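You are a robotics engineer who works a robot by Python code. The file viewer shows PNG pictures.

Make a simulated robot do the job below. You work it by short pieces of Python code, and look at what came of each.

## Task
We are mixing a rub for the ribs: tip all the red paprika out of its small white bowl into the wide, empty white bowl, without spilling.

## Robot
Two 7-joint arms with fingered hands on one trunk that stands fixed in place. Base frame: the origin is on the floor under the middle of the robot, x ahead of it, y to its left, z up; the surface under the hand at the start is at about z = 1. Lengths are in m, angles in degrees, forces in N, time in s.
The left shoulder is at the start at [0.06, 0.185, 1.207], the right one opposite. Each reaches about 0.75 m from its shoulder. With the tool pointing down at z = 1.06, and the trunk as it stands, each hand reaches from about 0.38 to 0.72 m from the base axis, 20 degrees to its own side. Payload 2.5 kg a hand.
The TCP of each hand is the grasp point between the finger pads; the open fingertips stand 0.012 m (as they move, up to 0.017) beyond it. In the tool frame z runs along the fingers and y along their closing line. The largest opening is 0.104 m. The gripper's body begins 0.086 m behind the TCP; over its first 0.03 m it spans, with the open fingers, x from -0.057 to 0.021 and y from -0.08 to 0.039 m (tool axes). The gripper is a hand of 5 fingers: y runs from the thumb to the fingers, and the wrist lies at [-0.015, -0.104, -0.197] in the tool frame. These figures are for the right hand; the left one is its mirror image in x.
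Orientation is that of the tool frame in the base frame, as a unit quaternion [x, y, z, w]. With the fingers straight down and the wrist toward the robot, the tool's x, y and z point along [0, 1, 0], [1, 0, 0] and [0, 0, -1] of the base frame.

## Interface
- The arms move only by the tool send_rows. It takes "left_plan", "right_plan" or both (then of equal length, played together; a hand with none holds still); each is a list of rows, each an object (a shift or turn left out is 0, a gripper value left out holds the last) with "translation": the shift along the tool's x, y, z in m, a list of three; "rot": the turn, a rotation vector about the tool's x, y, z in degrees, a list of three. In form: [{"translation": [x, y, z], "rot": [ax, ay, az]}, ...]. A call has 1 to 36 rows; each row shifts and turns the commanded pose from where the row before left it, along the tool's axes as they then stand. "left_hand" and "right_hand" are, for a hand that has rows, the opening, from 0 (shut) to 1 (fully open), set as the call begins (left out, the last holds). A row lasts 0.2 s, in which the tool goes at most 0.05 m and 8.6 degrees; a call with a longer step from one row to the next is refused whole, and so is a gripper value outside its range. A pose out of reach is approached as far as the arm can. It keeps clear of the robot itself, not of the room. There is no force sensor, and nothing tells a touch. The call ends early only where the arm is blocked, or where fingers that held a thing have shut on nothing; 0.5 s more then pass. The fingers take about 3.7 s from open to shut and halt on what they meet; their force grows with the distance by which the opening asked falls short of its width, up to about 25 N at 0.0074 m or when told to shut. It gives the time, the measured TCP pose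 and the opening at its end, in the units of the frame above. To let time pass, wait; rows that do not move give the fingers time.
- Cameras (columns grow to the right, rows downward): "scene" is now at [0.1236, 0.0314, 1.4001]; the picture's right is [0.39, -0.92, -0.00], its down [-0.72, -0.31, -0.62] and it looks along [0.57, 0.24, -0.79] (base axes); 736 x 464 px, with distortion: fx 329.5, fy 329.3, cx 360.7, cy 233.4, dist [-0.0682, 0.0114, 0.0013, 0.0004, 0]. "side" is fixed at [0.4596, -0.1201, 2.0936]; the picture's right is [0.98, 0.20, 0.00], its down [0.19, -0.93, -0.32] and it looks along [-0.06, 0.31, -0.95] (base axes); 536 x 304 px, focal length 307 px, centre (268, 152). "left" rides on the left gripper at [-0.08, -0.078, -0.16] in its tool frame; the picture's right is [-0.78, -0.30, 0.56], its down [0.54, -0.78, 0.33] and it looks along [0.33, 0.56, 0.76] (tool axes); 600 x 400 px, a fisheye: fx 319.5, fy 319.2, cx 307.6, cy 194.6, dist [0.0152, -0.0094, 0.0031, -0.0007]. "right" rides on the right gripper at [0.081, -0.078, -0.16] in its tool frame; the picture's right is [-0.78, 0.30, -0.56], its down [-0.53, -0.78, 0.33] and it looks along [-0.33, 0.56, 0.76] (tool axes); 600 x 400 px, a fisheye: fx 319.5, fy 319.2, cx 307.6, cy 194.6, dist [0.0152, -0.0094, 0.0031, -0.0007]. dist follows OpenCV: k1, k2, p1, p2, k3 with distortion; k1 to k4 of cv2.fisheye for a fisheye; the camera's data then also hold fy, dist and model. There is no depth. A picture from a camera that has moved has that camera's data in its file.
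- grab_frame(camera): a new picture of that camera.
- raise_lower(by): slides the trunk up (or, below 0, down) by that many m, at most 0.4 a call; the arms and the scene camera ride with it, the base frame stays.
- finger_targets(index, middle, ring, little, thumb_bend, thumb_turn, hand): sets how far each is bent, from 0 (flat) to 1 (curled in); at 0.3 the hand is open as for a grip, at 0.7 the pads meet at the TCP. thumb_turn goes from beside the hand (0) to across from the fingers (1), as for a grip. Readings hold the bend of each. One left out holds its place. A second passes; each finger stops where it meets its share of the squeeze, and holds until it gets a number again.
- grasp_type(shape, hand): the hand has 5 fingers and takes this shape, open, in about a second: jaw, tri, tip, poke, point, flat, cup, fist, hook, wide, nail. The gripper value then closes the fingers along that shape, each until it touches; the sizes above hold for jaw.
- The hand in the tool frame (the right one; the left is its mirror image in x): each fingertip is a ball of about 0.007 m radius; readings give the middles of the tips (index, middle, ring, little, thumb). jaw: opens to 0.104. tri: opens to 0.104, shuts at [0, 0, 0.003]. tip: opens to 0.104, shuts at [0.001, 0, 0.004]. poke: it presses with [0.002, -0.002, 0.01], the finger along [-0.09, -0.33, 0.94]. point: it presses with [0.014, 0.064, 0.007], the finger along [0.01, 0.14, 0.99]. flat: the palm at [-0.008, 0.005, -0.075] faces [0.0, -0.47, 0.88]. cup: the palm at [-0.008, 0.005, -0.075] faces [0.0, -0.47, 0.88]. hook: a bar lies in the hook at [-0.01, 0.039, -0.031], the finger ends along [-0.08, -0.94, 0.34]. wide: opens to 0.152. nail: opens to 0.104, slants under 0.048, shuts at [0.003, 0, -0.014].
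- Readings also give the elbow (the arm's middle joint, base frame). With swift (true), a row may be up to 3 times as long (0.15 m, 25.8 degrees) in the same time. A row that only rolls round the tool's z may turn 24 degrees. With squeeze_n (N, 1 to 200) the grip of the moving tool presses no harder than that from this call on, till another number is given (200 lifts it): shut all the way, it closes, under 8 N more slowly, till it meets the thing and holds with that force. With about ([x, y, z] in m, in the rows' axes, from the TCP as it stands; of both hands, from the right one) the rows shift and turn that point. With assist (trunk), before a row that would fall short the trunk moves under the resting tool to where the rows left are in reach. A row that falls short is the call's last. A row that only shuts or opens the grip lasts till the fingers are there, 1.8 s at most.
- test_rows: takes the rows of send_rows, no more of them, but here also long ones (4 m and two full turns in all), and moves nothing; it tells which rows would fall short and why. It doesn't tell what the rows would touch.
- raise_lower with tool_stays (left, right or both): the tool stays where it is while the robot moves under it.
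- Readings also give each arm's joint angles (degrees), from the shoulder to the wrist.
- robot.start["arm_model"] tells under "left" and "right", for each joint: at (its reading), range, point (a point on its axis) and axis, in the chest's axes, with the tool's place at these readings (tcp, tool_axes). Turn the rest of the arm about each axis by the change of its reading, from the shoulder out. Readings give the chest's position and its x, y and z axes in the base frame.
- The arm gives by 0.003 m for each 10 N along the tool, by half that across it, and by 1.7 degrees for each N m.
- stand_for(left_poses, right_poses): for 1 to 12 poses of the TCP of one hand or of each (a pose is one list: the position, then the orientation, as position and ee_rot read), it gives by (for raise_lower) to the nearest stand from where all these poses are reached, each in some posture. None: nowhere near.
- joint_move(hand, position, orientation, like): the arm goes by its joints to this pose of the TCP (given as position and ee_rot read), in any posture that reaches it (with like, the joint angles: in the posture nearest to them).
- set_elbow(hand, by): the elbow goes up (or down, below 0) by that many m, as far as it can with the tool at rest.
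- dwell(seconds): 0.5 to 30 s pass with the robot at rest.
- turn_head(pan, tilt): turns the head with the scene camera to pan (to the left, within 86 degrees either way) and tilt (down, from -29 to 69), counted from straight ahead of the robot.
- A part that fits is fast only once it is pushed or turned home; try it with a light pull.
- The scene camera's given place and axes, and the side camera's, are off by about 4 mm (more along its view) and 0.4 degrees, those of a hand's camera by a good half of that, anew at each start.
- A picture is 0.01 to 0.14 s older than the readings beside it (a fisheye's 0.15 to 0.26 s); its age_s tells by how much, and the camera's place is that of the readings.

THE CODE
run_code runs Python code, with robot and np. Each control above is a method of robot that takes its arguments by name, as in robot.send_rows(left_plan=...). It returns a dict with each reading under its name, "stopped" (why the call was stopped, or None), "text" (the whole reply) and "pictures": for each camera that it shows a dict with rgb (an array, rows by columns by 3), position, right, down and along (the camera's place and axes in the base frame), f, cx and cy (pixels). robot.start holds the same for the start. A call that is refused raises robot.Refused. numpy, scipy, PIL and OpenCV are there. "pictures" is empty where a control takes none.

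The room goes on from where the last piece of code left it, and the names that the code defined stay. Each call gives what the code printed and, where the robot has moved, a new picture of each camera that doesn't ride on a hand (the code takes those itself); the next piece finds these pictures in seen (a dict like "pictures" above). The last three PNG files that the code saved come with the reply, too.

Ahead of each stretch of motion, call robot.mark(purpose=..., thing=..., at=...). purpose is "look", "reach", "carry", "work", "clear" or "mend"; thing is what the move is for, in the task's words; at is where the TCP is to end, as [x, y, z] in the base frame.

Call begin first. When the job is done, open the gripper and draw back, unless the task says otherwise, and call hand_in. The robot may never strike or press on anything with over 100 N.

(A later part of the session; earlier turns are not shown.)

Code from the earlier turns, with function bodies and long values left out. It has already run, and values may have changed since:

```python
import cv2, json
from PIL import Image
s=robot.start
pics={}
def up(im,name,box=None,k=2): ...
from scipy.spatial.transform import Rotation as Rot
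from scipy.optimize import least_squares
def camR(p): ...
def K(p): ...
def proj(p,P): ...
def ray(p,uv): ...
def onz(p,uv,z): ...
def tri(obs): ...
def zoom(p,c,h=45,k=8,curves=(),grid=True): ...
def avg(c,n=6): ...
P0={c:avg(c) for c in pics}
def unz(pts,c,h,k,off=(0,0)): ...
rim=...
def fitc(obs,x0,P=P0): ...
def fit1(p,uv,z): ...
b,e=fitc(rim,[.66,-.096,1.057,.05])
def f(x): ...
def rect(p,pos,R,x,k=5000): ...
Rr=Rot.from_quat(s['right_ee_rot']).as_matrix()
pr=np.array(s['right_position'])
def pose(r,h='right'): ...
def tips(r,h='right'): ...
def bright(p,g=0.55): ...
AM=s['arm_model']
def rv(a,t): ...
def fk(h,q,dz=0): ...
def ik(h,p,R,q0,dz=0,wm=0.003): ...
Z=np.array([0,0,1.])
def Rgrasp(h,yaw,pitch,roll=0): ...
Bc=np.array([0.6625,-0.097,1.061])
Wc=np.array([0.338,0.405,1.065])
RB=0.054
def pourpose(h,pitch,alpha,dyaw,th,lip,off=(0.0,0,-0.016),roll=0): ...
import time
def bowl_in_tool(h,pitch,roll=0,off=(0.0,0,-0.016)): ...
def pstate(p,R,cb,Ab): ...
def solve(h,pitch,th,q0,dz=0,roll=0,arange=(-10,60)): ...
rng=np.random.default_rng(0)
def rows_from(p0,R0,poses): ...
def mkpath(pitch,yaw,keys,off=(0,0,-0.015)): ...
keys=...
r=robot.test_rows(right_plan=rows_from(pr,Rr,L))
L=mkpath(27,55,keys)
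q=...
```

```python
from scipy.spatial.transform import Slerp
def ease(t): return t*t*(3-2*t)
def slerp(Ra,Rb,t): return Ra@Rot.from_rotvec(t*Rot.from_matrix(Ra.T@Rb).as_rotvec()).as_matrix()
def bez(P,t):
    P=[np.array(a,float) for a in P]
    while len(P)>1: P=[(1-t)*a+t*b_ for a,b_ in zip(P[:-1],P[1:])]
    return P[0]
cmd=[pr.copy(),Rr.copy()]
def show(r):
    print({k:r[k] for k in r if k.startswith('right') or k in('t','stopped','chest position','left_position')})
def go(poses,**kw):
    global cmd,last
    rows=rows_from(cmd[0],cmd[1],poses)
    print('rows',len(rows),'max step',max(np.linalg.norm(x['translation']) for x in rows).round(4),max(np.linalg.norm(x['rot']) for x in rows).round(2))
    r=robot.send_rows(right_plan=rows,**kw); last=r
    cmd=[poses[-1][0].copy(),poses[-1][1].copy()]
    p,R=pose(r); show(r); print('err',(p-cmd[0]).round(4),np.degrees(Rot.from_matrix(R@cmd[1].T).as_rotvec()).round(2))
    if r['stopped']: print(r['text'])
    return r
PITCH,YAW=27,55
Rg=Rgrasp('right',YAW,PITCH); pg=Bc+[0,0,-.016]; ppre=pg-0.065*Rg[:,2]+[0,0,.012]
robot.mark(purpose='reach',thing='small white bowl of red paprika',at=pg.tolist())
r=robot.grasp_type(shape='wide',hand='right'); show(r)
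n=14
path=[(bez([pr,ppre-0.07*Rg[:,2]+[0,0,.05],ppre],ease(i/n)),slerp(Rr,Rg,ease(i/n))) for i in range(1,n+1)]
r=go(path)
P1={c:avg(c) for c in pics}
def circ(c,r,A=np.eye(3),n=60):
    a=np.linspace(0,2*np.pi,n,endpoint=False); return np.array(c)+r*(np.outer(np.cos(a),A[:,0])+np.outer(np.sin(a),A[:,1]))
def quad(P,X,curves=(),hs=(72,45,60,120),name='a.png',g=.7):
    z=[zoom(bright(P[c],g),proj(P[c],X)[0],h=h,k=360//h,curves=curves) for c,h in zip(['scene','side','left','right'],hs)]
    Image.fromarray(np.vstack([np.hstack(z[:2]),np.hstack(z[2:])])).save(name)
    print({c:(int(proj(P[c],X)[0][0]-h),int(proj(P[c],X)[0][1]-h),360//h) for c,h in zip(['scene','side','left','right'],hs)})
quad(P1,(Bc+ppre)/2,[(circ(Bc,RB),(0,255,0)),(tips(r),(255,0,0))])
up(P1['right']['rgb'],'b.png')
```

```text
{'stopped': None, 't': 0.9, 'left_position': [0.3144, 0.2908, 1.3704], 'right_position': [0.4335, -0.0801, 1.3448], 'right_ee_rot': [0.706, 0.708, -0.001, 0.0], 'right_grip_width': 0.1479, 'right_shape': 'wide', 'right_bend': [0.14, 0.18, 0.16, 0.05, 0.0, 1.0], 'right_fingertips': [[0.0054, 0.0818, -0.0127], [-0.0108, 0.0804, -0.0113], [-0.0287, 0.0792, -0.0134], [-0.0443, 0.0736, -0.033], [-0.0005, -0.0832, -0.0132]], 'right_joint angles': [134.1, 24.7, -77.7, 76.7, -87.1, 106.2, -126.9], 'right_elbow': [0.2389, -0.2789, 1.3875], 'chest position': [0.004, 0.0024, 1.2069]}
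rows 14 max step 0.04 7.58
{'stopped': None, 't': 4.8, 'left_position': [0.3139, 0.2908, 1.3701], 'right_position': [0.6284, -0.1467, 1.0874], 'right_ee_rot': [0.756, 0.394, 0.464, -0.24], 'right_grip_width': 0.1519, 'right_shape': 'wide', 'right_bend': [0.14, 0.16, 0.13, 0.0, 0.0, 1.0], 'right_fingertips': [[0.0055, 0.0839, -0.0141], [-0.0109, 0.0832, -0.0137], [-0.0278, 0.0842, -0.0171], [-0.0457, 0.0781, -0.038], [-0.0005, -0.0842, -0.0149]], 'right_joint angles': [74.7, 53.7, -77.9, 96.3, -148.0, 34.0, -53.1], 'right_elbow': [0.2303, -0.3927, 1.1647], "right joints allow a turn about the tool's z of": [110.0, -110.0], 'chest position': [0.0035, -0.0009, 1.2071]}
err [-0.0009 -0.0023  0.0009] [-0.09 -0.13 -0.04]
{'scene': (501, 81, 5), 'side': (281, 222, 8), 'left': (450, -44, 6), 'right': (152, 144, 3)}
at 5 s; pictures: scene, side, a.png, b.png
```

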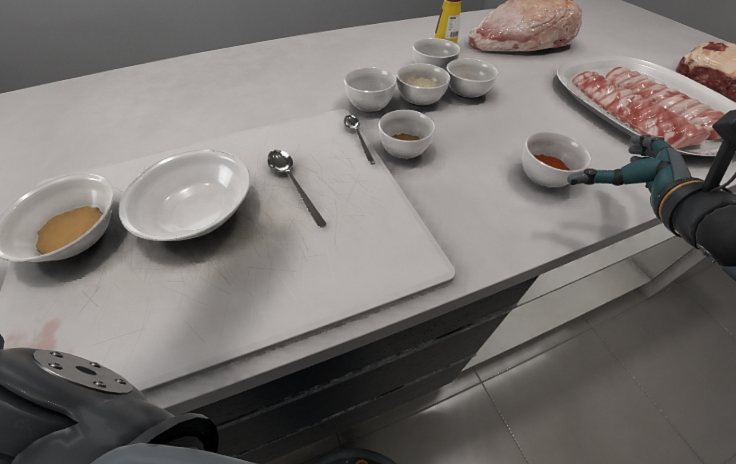

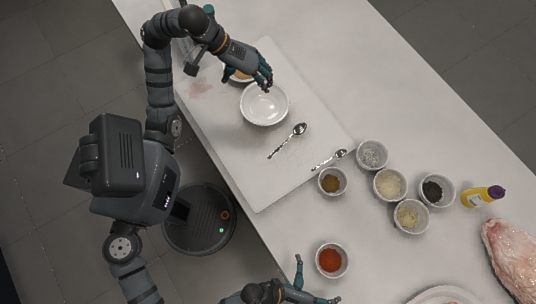

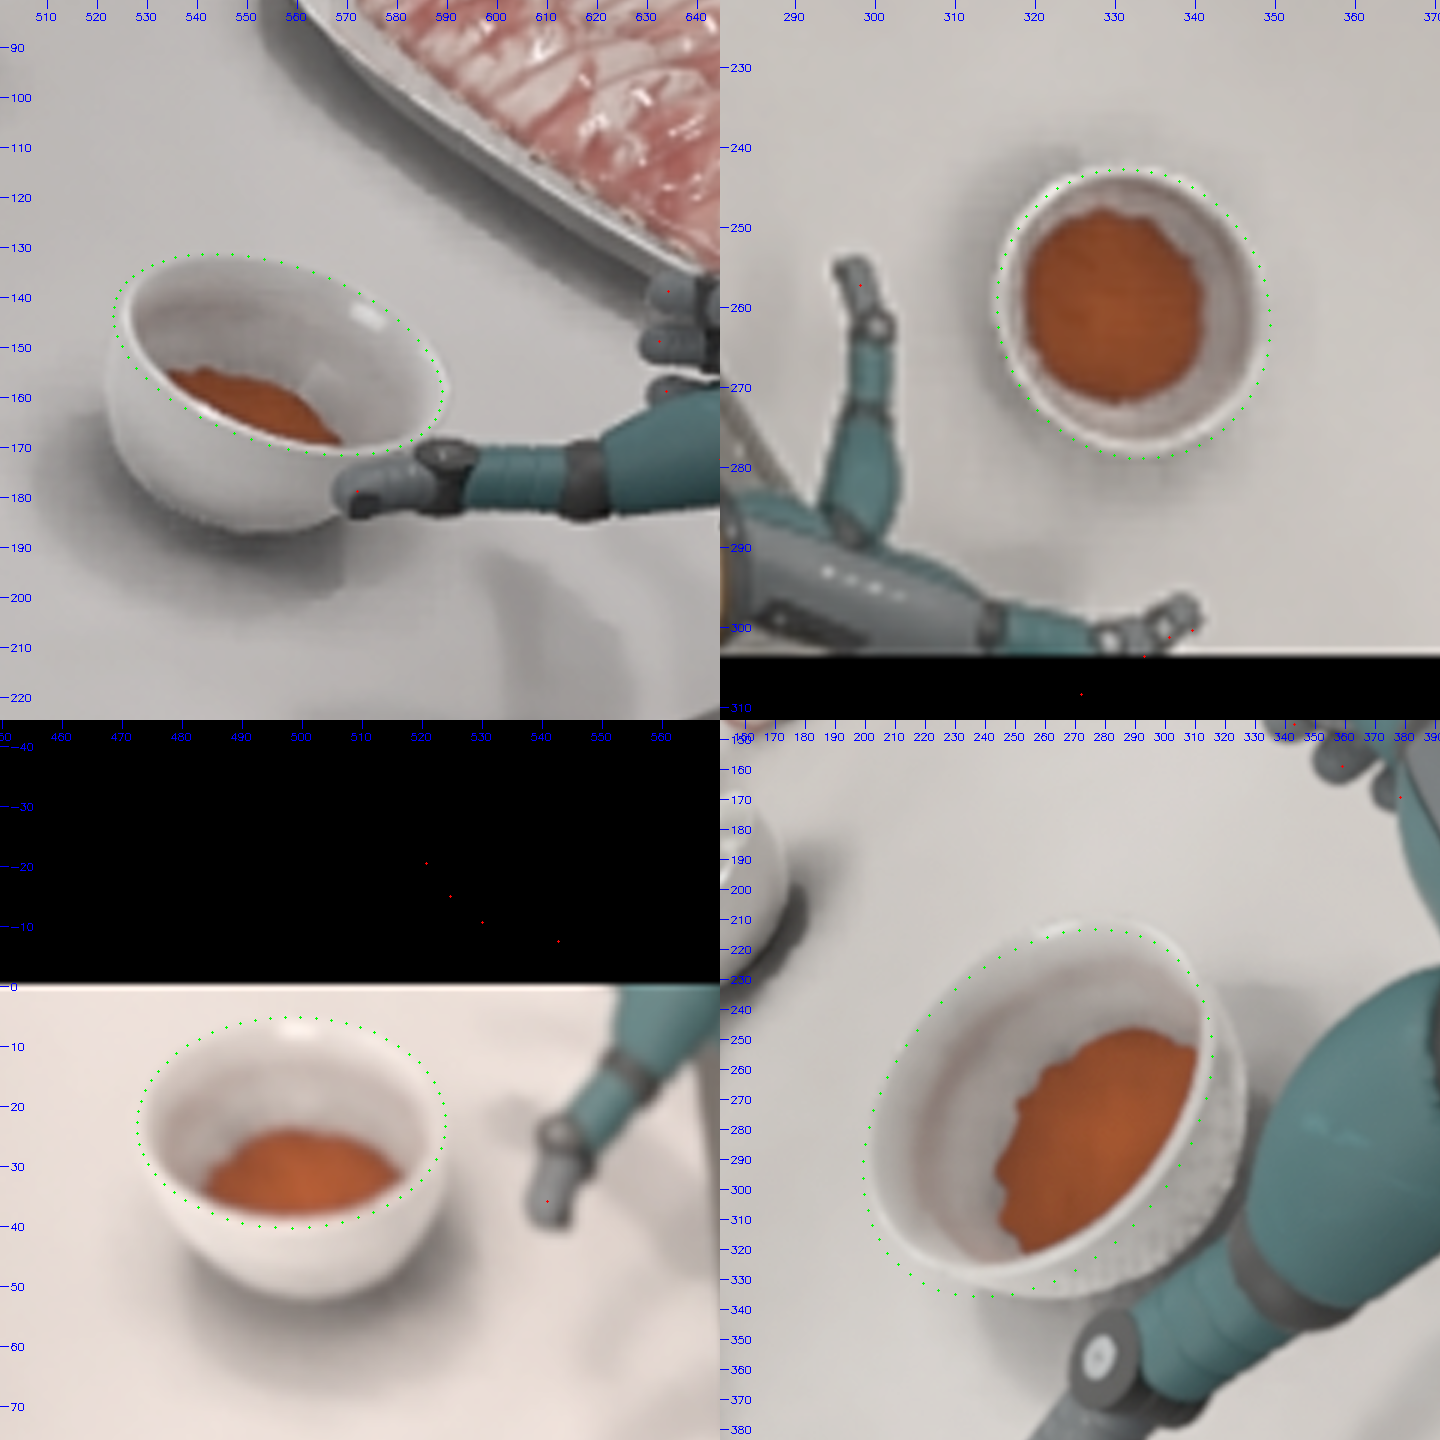

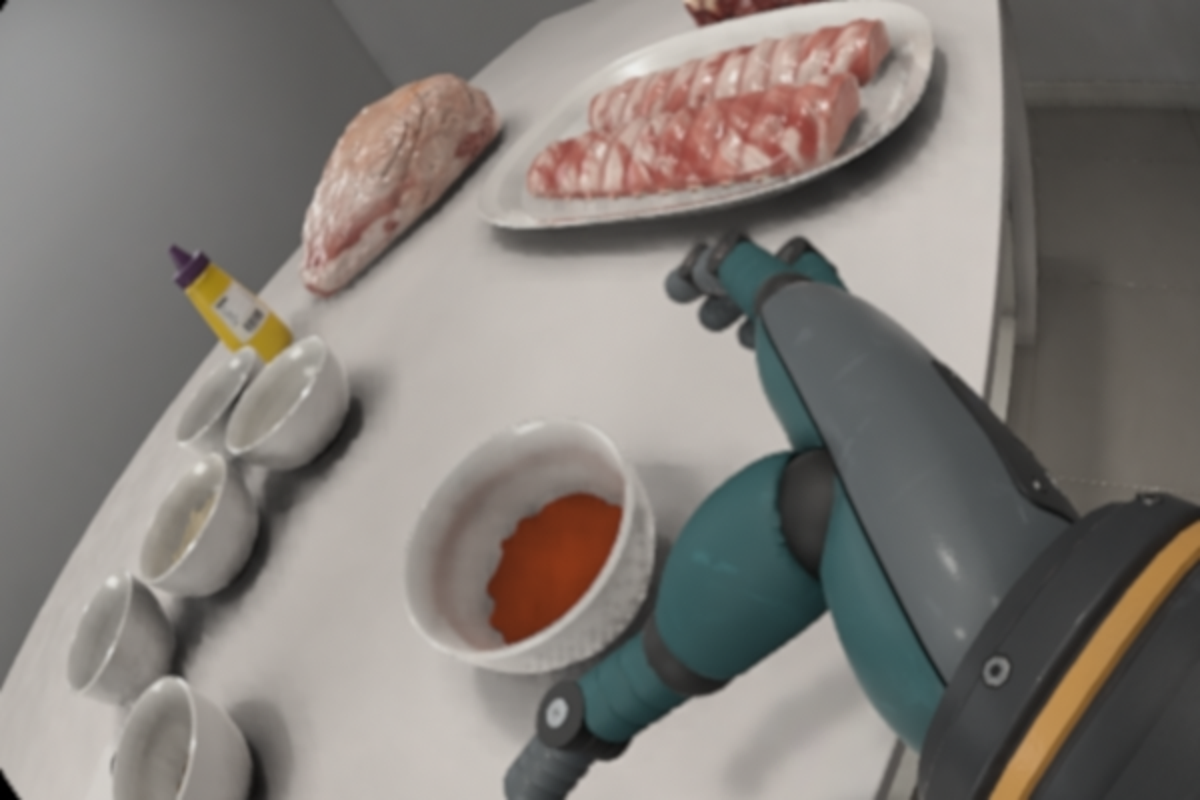

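```python
r1=last; p1,R1=pose(r1)
def uz(pts,x0,y0,k,off): return (np.array(pts,float)-off-(k-1)/2)/k+[x0,y0]
rim1=uz([(870,1150),(885,1080),(925,1010),(985,950),(1040,922),(1100,916),(1160,935),(1200,980),(1215,1040),(1200,1115),(1160,1185),(1100,1245),(1030,1279),(970,1284),(915,1262),(880,1212)],152,144,3,(720,720))
PP=dict(P0); PP['r1']=P1['right']; o=dict(rim); o['r1']=rim1
b1,e=fitc(o,b,PP); print(b1,e)
for c in o: print(c,fit1(PP[c],o[c],b1[2]))
print(fitc({'r1':rim1,'right':rim['right']},b,PP))
for z in (1.058,1.061,1.064,1.067): print(z,fit1(P1['right'],rim1,z))
def rect(p,pos,R,x,k=4000,marks=()):
    ys=np.arange(-0.11,0.11,1/k); zs=np.arange(-0.13,0.04,1/k)
    Y,Zz=np.meshgrid(ys,zs); Pt=np.c_[np.full(Y.size,x),Y.ravel(),Zz.ravel()]
    uv=proj(p,Pt@R.T+pos).astype(np.float32)
    im=cv2.remap(p['rgb'],uv[:,0].reshape(Y.shape),uv[:,1].reshape(Y.shape),cv2.INTER_CUBIC)
    im=(255*(im/255.)**0.6).astype(np.uint8)
    for y in np.arange(-0.1,0.11,0.02):
        X=int((y+0.11)*k); cv2.line(im,(X,0),(X,im.shape[0]),(0,0,255),1); cv2.putText(im,'%.2f'%y,(X,12),0,.45,(255,0,0),1)
    for z in np.arange(-0.12,0.04,0.02):
        X=int((z+0.13)*k); cv2.line(im,(0,X),(im.shape[1],X),(0,0,255),1); cv2.putText(im,'%.2f'%z,(0,X),0,.45,(255,0,0),1)
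    for m in marks: cv2.circle(im,(int((m[1]+.11)*k),int((m[2]+.13)*k)),int(.007*k),(255,255,0),1)
    return im
ft=np.array(r1['right_fingertips'])
Image.fromarray(np.hstack([rect(P1['side'],p1,R1,0.003,marks=ft[[0,4]]),rect(P1['left'],p1,R1,0.0,marks=ft[[0,4]])])).save('a.png')
Image.fromarray(np.hstack([rect(P1['right'],p1,R1,0.0,marks=ft[[0,4]]),rect(P0['right'],pr,Rr,0.0,marks=np.array(s['right_fingertips'])[[0,4]])])).save('b.png')
for n,obs in dict(tip=[('scene',(573.5,178.5)),('side',(297.7,256)),('left',(541,36))],ip=[('scene',(590,176)),('side',(300,262.5)),('left',(544,27))],mcp=[('scene',(618,176.5)),('side',(299.3,273.5)),('left',(554.5,14.5))]).items():
    X,e=tri([(P1[c],uv) for c,uv in obs]); print(n,(R1.T@(X-p1)).round(4),e)
```

```text
[ 0.66354442 -0.09782852  1.06143078  0.05415654] 0.0021467818583607006
scene (array([ 0.6624, -0.0997,  0.0539]), np.float64(0.0008))
side (array([ 0.6606, -0.0957,  0.0544]), np.float64(0.0004))
left (array([ 0.6617, -0.096 ,  0.0537]), np.float64(0.0011))
right (array([ 0.6656, -0.0975,  0.0542]), np.float64(0.0008))
r1 (array([ 0.6662, -0.0991,  0.0545]), np.float64(0.0011))
(array([ 0.66698592, -0.09813878,  1.06013259,  0.05465328]), np.float64(0.0010952941688145861))
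1.058 (array([ 0.6694, -0.0973,  0.0556]), np.float64(0.0012))
1.061 (array([ 0.6666, -0.0989,  0.0546]), np.float64(0.0011))
1.064 (array([ 0.6638, -0.1004,  0.0537]), np.float64(0.0011))
1.067 (array([ 0.6609, -0.102 ,  0.0527]), np.float64(0.0011))
tip [ 0.002  -0.087  -0.0162] [array([-1.6, -0.4]), array([-0.3,  0.5]), array([ 0.1, -0.3])]
ip [ 0.0018 -0.069  -0.0272] [array([-2.8, -0.8]), array([-0.5,  0.9]), array([ 0.1, -0.5])]
mcp [-0.0001 -0.0498 -0.0542] [array([-2.9, -1.3]), array([-0.8,  1.1]), array([-0.1, -0.2])]
at 5 s; pictures: a.png, b.png
```

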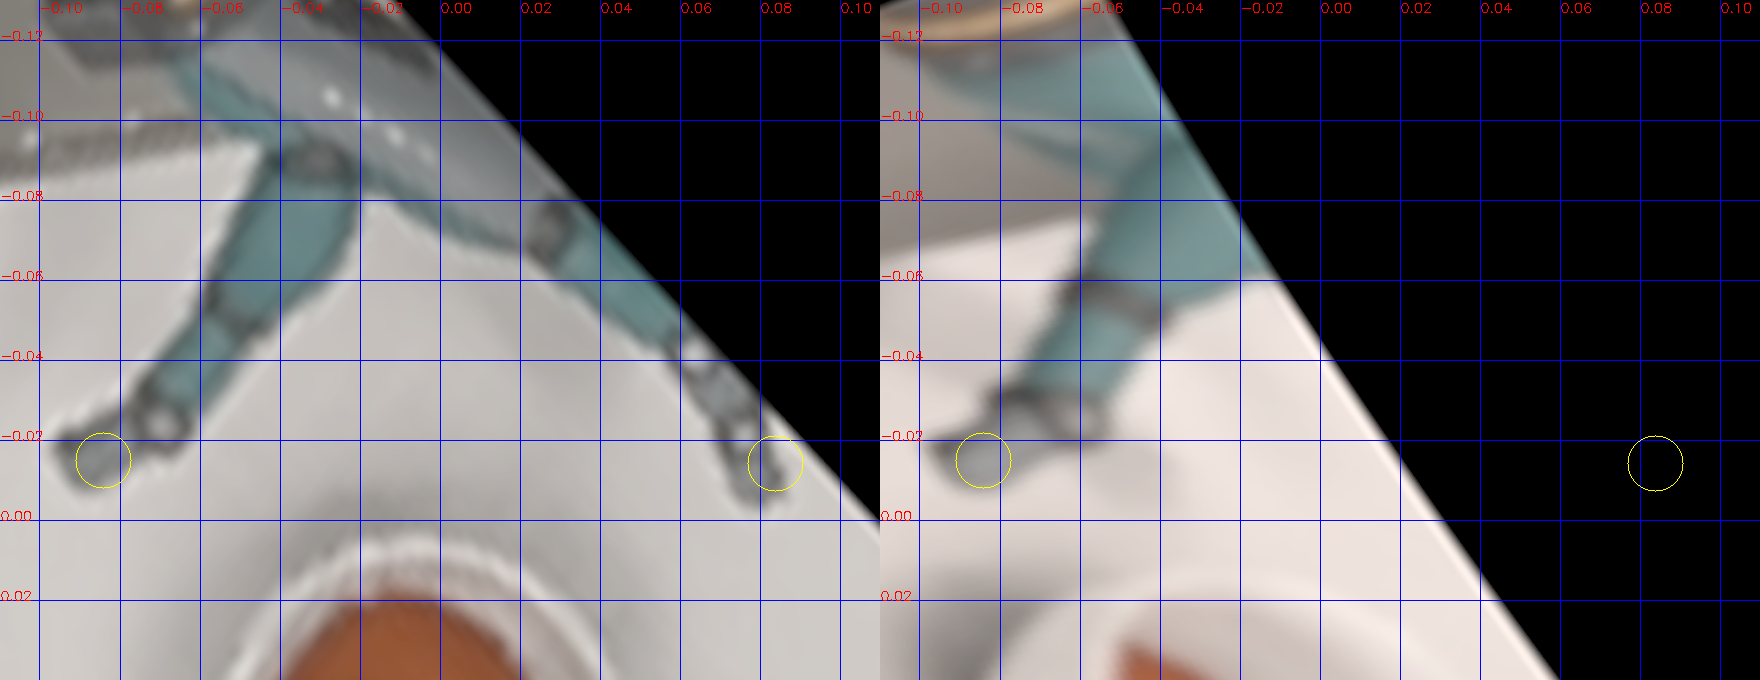

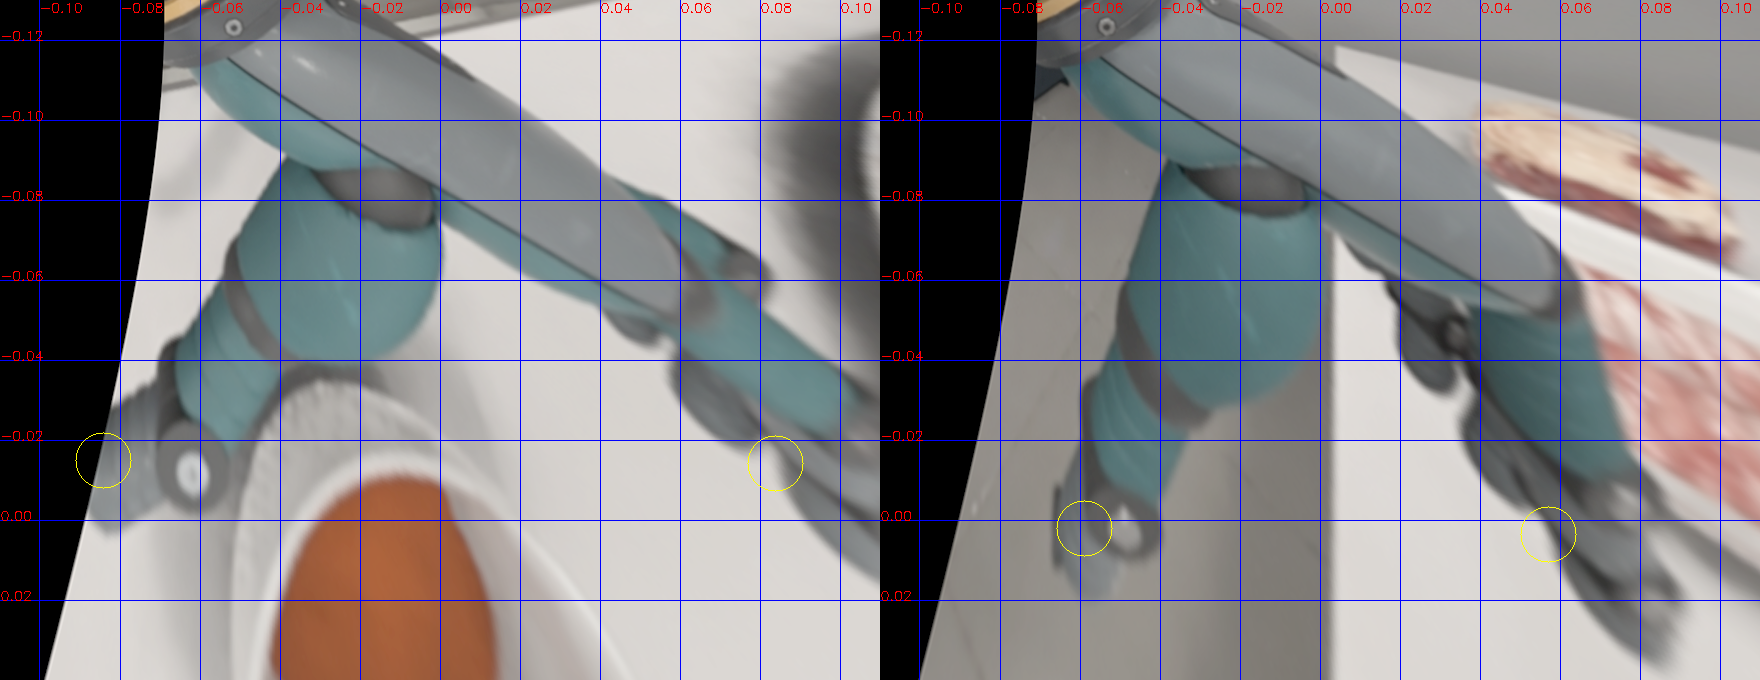

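```python
Bc=np.array([0.6645,-0.0987,1.061])
pg=Bc+rv(Z,YAW)@[-0.002,0.005,-0.0175]
err=p1-cmd[0]
robot.mark(purpose='reach',thing='small white bowl of red paprika',at=pg.tolist())
n=7; a=cmd[0].copy()
r=go([(a+(pg-err-a)*ease(i/n),Rg) for i in range(1,n+1)])
print('to target',pose(r)[0]-pg)
P2={c:avg(c,3) for c in pics}; r2=r
quad(P2,Bc,[(circ(Bc,RB),(0,255,0)),(tips(r),(255,0,0))],hs=(60,45,45,120),name='a.png')
if not r['stopped'] and np.linalg.norm(pose(r)[0]-pg)<0.004:
    r=go([(cmd[0],Rg)]*2,right_hand=0.46,squeeze_n=15)
    print(r['text'])
    P3={c:avg(c,3) for c in pics}; r3=r
    quad(P3,Bc,[(circ(Bc,RB),(0,255,0)),(tips(r),(255,0,0))],hs=(60,45,45,120),name='b.png')
```

```text
rows 7 max step 0.0155 0.0
{'stopped': None, 't': 6.5, 'left_position': [0.3138, 0.2912, 1.3701], 'right_position': [0.66, -0.0956, 1.0411], 'right_ee_rot': [0.756, 0.394, 0.464, -0.24], 'right_grip_width': 0.1519, 'right_shape': 'wide', 'right_bend': [0.14, 0.16, 0.13, 0.0, 0.0, 1.0], 'right_fingertips': [[0.0055, 0.0839, -0.0141], [-0.0109, 0.0832, -0.0137], [-0.0278, 0.0842, -0.0171], [-0.0457, 0.0781, -0.038], [-0.0005, -0.0842, -0.0149]], 'right_joint angles': [68.8, 40.2, -76.1, 84.6, -158.6, 33.4, -48.7], 'right_elbow': [0.266, -0.3456, 1.134], "right joints allow a turn about the tool's z of": [90.0, -90.0], 'chest position': [0.0038, -0.0005, 1.2071]}
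err [-0.0001 -0.0004 -0.0015] [-0.09 -0.13 -0.04]
to target [ 0.00074291  0.00187042 -0.0024    ]
{'scene': (496, 89, 6), 'side': (287, 216, 8), 'left': (452, -24, 8), 'right': (171, 110, 3)}
rows 2 max step 0.0 0.0
{'stopped': None, 't': 8.6, 'left_position': [0.3139, 0.2912, 1.3701], 'right_position': [0.6596, -0.0955, 1.0409], 'right_ee_rot': [0.756, 0.395, 0.464, -0.24], 'right_grip_width': 0.108, 'right_shape': 'wide', 'right_bend': [0.33, 0.36, 0.35, 0.37, 0.38, 0.97], 'right_fingertips': [[0.0063, 0.0567, 0.0012], [-0.0111, 0.0522, 0.0043], [-0.0276, 0.0539, -0.0006], [-0.0427, 0.0507, -0.0158], [0.0001, -0.0572, 0.0011]], 'right_joint angles': [68.8, 40.2, -76.1, 84.7, -158.7, 33.5, -48.7], 'right_elbow': [0.2677, -0.3451, 1.1302], "right joints allow a turn about the tool's z of": [90.0, -90.0], 'chest position': [0.0036, -0.0006, 1.2071]}
err [-0.0005 -0.0003 -0.0017] [-0.15 -0.16  0.04]
t: 8.6
left_position: [0.3139, 0.2912, 1.3701]
left_ee_rot: [0.706, 0.708, -0.002, 0.0]
left_grip_width: 0.1037
left_shape: jaw
left_bend: [0.3, 0.3, 0.3, 0.3, 0.3, 0.97]
left_fingertips: [[-0.0055, 0.0581, 0.0027], [0.0109, 0.0594, 0.0044], [0.0278, 0.0597, -0.0002], [0.0432, 0.0571, -0.0188], [0.0002, -0.0587, 0.0023]]
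left_joint angles: [12.1, 131.0, 37.2, 87.0, 126.5, -96.2, 21.2]
left_elbow: [0.0352, 0.3808, 1.3928]
right_position: [0.6596, -0.0955, 1.0409]
right_ee_rot: [0.756, 0.395, 0.464, -0.24]
right_grip_width: 0.108
right_shape: wide
right_bend: [0.33, 0.36, 0.35, 0.37, 0.38, 0.97]
right_fingertips: [[0.0063, 0.0567, 0.0012], [-0.0111, 0.0522, 0.0043], [-0.0276, 0.0539, -0.0006], [-0.0427, 0.0507, -0.0158], [0.0001, -0.0572, 0.0011]]
right_joint angles: [68.8, 40.2, -76.1, 84.7, -158.7, 33.5, -48.7]
right_elbow: [0.2677, -0.3451, 1.1302]
right joints allow a turn about the tool's z of: [90.0, -90.0]
trunk travel left (down, up): [-0.762, 0.088]
chest position: [0.0036, -0.0006, 1.2071]
chest axes: [[1.0, 0.0, -0.003], [0.0, 1.0, -0.0005], [0.003, 0.0005, 1.0]]
head pan, tilt: [23.2, 51.7]
{'scene': (496, 89, 6), 'side': (287, 216, 8), 'left': (452, -24, 8), 'right': (171, 109, 3)}
at 9 s; pictures: scene, side, a.png, b.png
```

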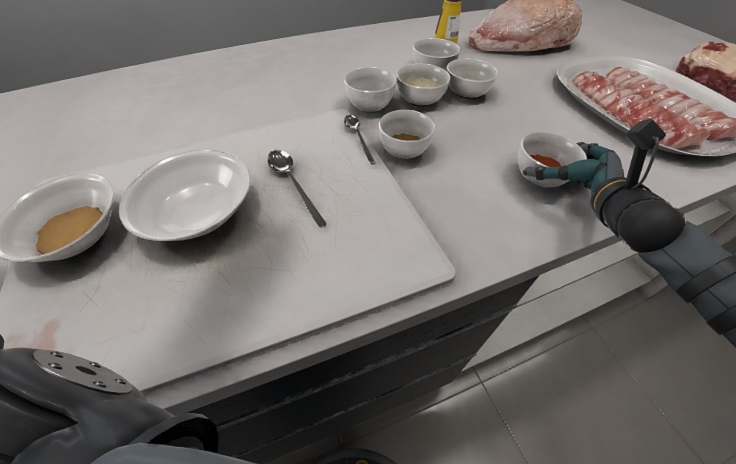

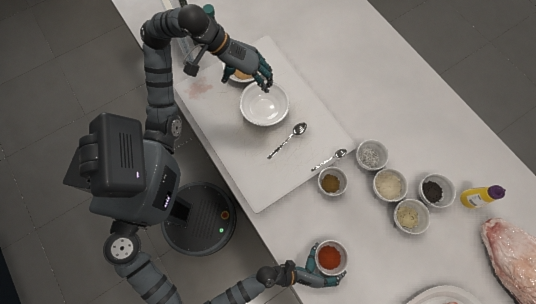

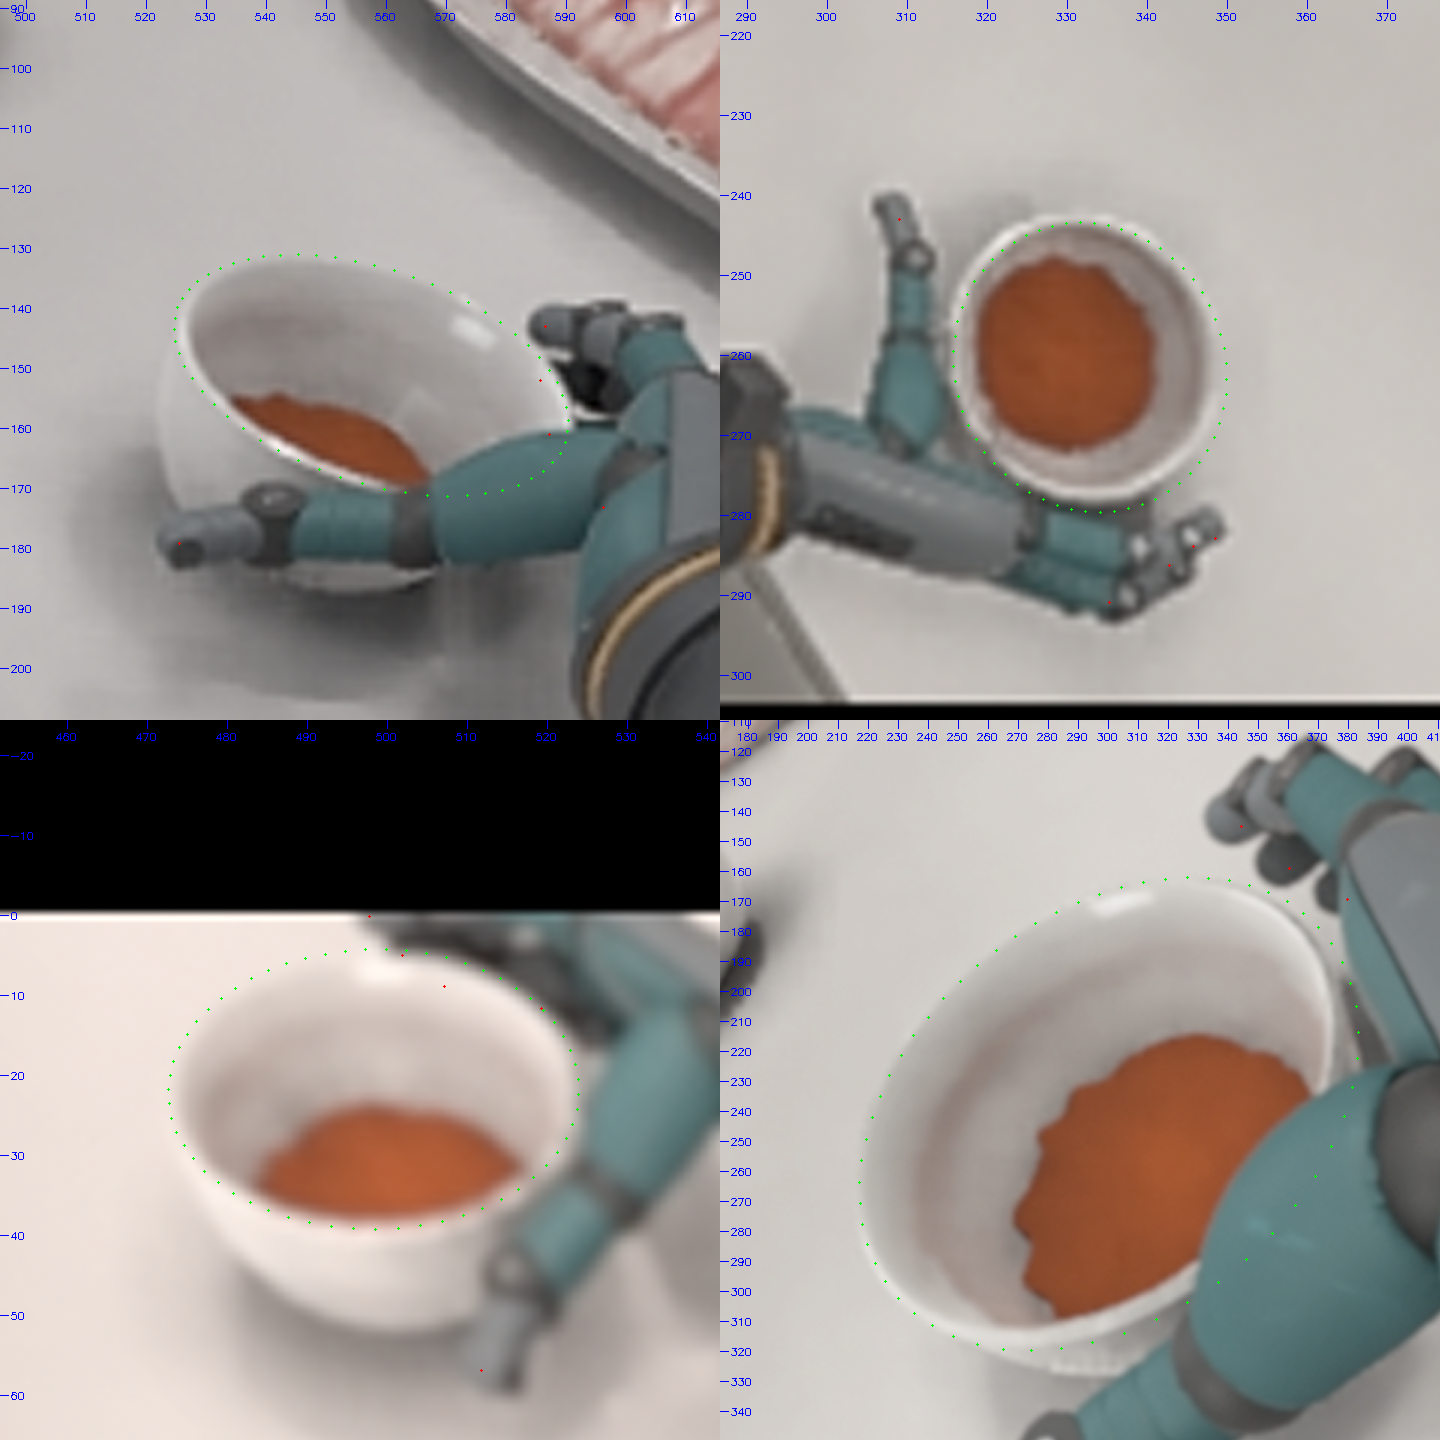

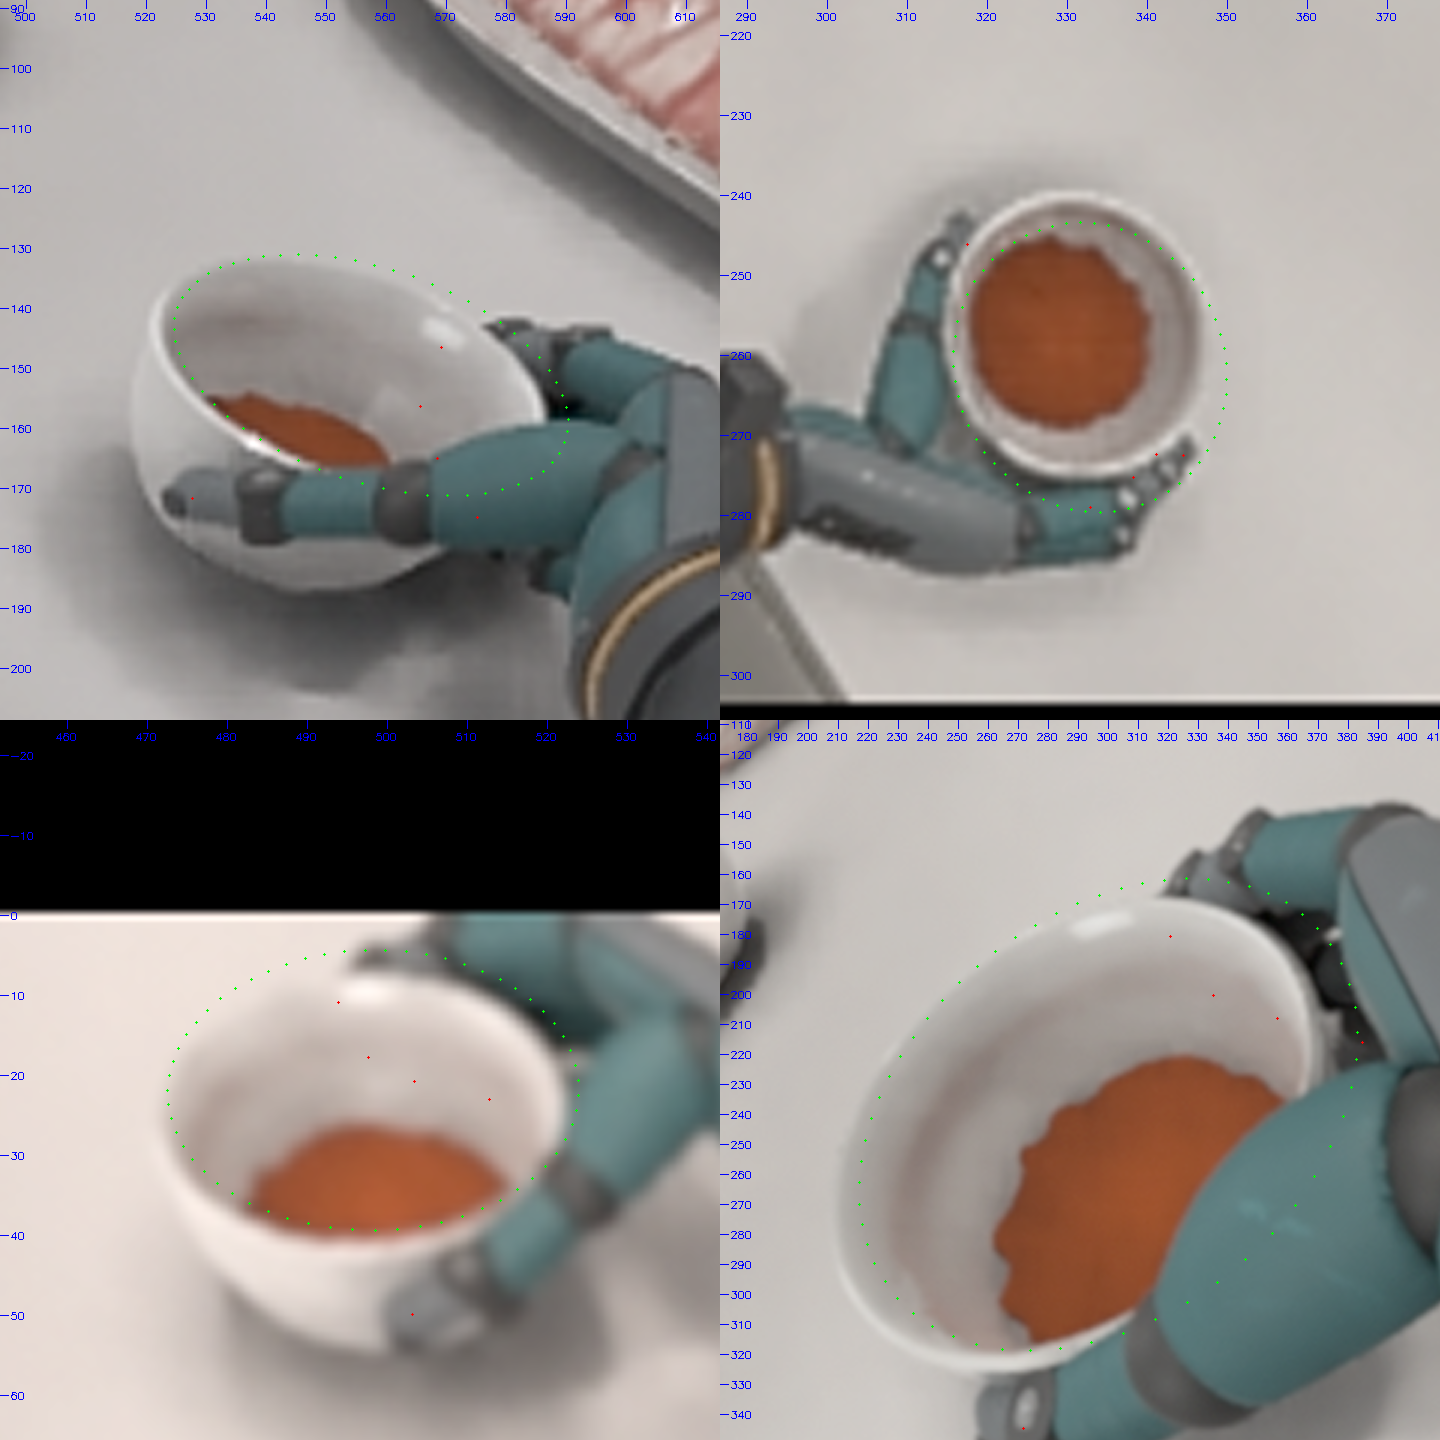

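```python
g=robot.grab_frame(camera='right'); print(g['text'][:600])
pgc=cmd[0].copy(); pgm,Rgm=pose(r3)
robot.mark(purpose='carry',thing='small white bowl of red paprika',at=(pgc+[0,0,.025]).tolist())
r=go([(pgc+[0,0,d],Rg) for d in (.002,.007,.014,.021,.025)])
P4={c:avg(c,3) for c in pics}; r4=r
p4,R4=pose(r)
B4=Bc+[-.004,.009,0]+(p4-pgm)
quad(P4,B4,[(circ(B4,RB),(0,255,0)),(tips(r),(255,0,0))],hs=(60,45,45,120),name='a.png')
def cmp(a,b_,name):
    d=np.clip(128+3*(a['rgb'].astype(int)-b_['rgb']),0,255).astype(np.uint8)
    up(np.hstack([x[110:390,180:430] for x in (a['rgb'],b_['rgb'],d)]),name,k=2.4)
cmp(P3['right'],P4['right'],'b.png')
```

```text
taken
rows 5 max step 0.007 0.0
{'stopped': None, 't': 9.9, 'left_position': [0.3139, 0.2911, 1.3701], 'right_position': [0.6581, -0.0968, 1.0672], 'right_ee_rot': [0.756, 0.394, 0.464, -0.24], 'right_grip_width': 0.0969, 'right_shape': 'wide', 'right_bend': [0.33, 0.35, 0.39, 0.4, 0.35, 0.98], 'right_fingertips': [[0.0061, 0.0582, 0.0017], [-0.0117, 0.0525, 0.0037], [-0.0274, 0.0474, -0.0004], [-0.0425, 0.0476, -0.0145], [-0.0009, -0.0574, 0.0015]], 'right_joint angles': [72.3, 41.4, -76.5, 86.7, -153.9, 35.7, -51.1], 'right_elbow': [0.2679, -0.3495, 1.1452], "right joints allow a turn about the tool's z of": [90.0, -10.0], 'chest position': [0.0046, 0.001, 1.2064]}
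err [-0.002  -0.0016 -0.0004] [-0.09 -0.13 -0.04]
{'scene': (499, 77, 6), 'side': (288, 213, 8), 'left': (450, -30, 8), 'right': (158, 121, 3)}
at 10 s; pictures: scene, side, a.png, b.png
```

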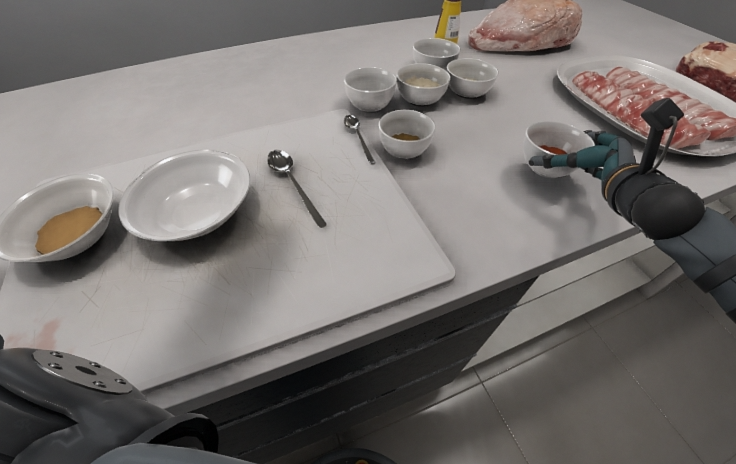

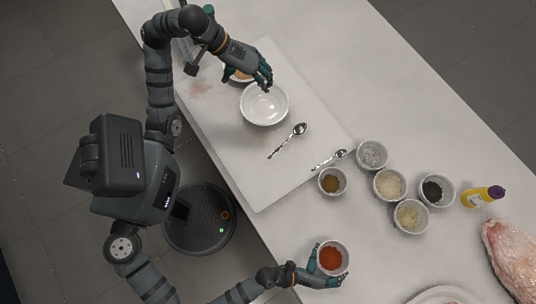

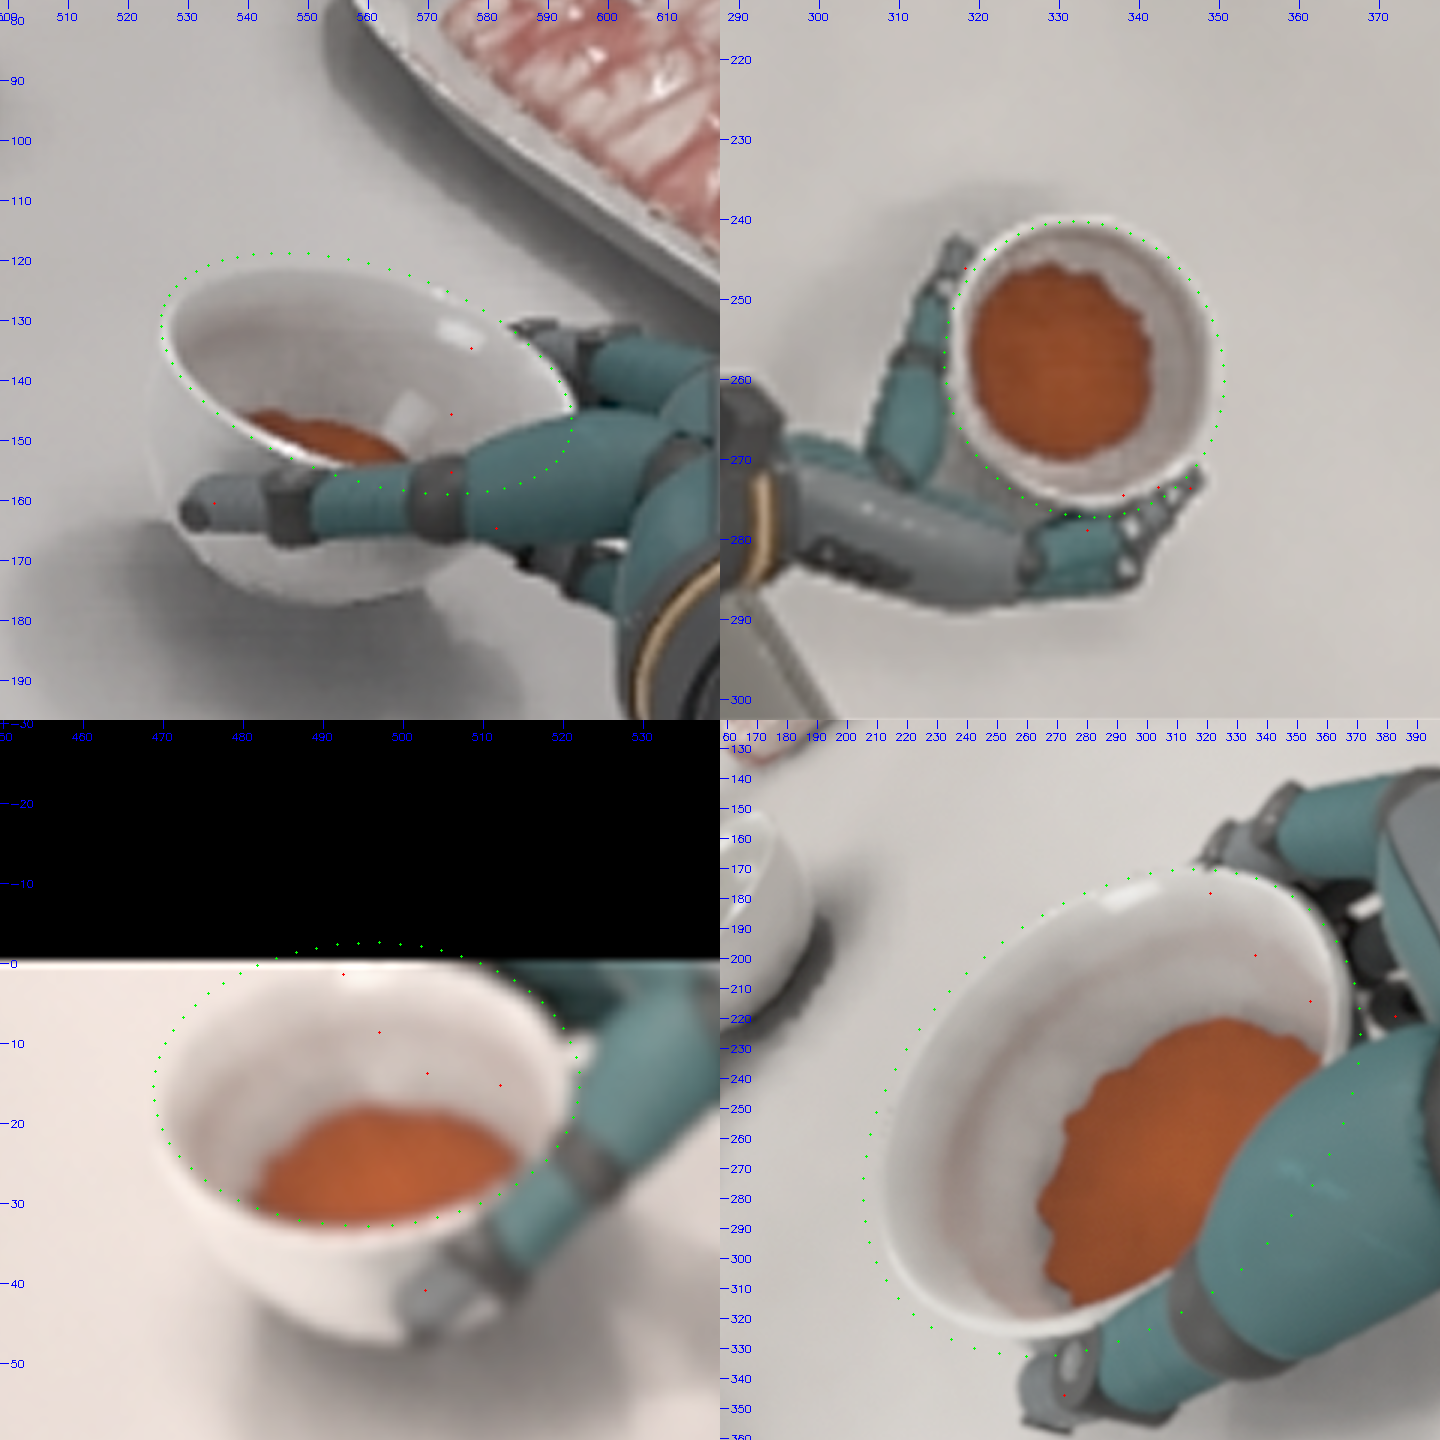

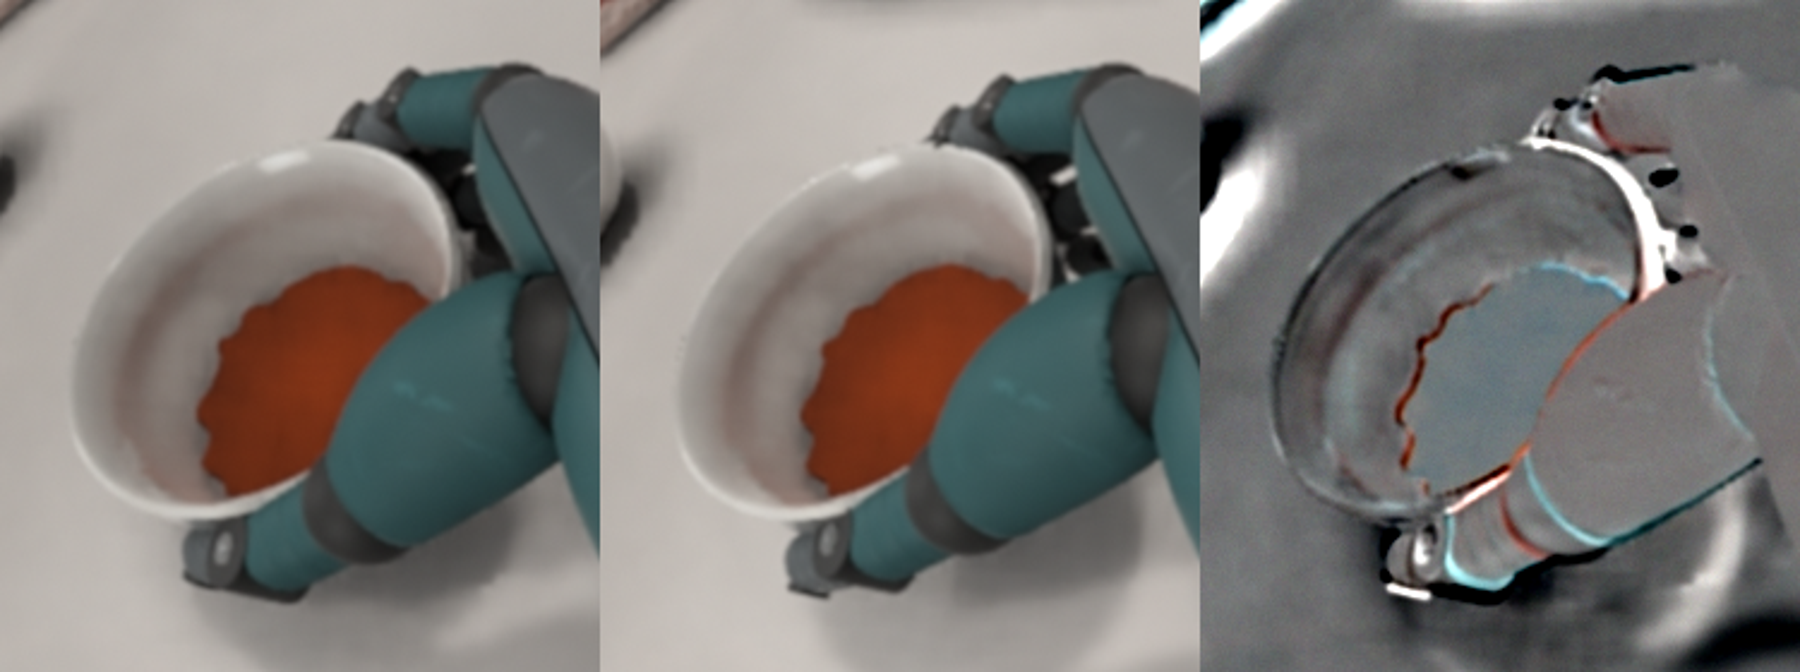

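```python
time.sleep(1.5)
P5={c:avg(c,4) for c in pics}
cmp(P4['right'],P5['right'],'b.png')
o4={'scene':uz([(165,325),(185,287),(230,267),(300,263),(380,273),(450,295),(510,325),(555,365),(577,408),(310,465),(240,432),(185,378)],499,77,6,(0,0)),
'side':uz([(948,345),(965,280),(1010,234),(1080,214),(1150,233),(1200,285),(1222,360),(1208,430),(1165,485),(1095,504),(1020,482),(965,420)],288,213,8,(720,0)),
'left':uz([(155,1100),(175,1030),(240,975),(480,970),(545,1020),(574,1090),(450,1222),(350,1238),(250,1218),(180,1165)],450,-30,8,(0,720)),
'right':uz([(880,1180),(895,1100),(935,1020),(1000,950),(1070,900),(1140,874),(1210,868),(1280,890),(1330,950),(1347,1020),(1340,1060),(1160,1290),(1100,1320),(1020,1336),(950,1315),(900,1260)],158,121,3,(720,720))}
def fitpose(P,obs,c0,u0,shift={},w={}):
    e1=np.cross(u0,[0.3,.5,.1]); e1/=np.linalg.norm(e1); e2=np.cross(u0,e1)
    def f(x):
        u=u0+x[3]*e1+x[4]*e2; u=u/np.linalg.norm(u); out=[]
        for c in obs:
            d=ray(P[c],obs[c]); o=P[c]['position']+shift.get(c,0); t=((x[:3]-o)@u)/(d@u)
            out.append(w.get(c,1)*(np.linalg.norm(o+d*t[:,None]-x[:3],axis=1)-0.0542))
        return np.concatenate(out)
    r=least_squares(f,[*c0,0,0]); u=u0+r.x[3]*e1+r.x[4]*e2
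    return r.x[:3],u/np.linalg.norm(u),np.std(r.fun)
sh={'side':np.array([.0039,-.003,0]),'scene':np.array([.002,.002,0]),'left':np.array([.0028,-.0027,0]),'right':np.array([-.0017,.0004,0])}
for S in ({},sh):
    c4,u4,e=fitpose(P4,o4,B4,Z,S); print(c4,u4,e,'rel(f,l,u)',(rv(Z,YAW).T@(c4-p4)).round(4),np.degrees(rv(Z,YAW).T@u4).round(1))
quad(P5,c4,[(circ(c4,RB,Rot.align_vectors([u4],[Z])[0].as_matrix()),(0,255,0))],hs=(60,45,45,120),name='a.png')
```

```text
[ 0.66106641 -0.08986927  1.0859061 ] [0.03204079 0.06133968 0.99760254] 0.001935795225248284 rel(f,l,u) [0.0074 0.0015 0.0187] [ 3.9  0.5 57.2]
[ 0.66288021 -0.09092819  1.08520938] [0.02790252 0.03893884 0.99885195] 0.0012204986045959321 rel(f,l,u) [ 0.0076 -0.0005  0.018 ] [ 2.7 -0.  57.2]
{'scene': (498, 77, 6), 'side': (289, 213, 8), 'left': (448, -31, 8), 'right': (159, 118, 3)}
at 10 s; pictures: b.png, a.png
```

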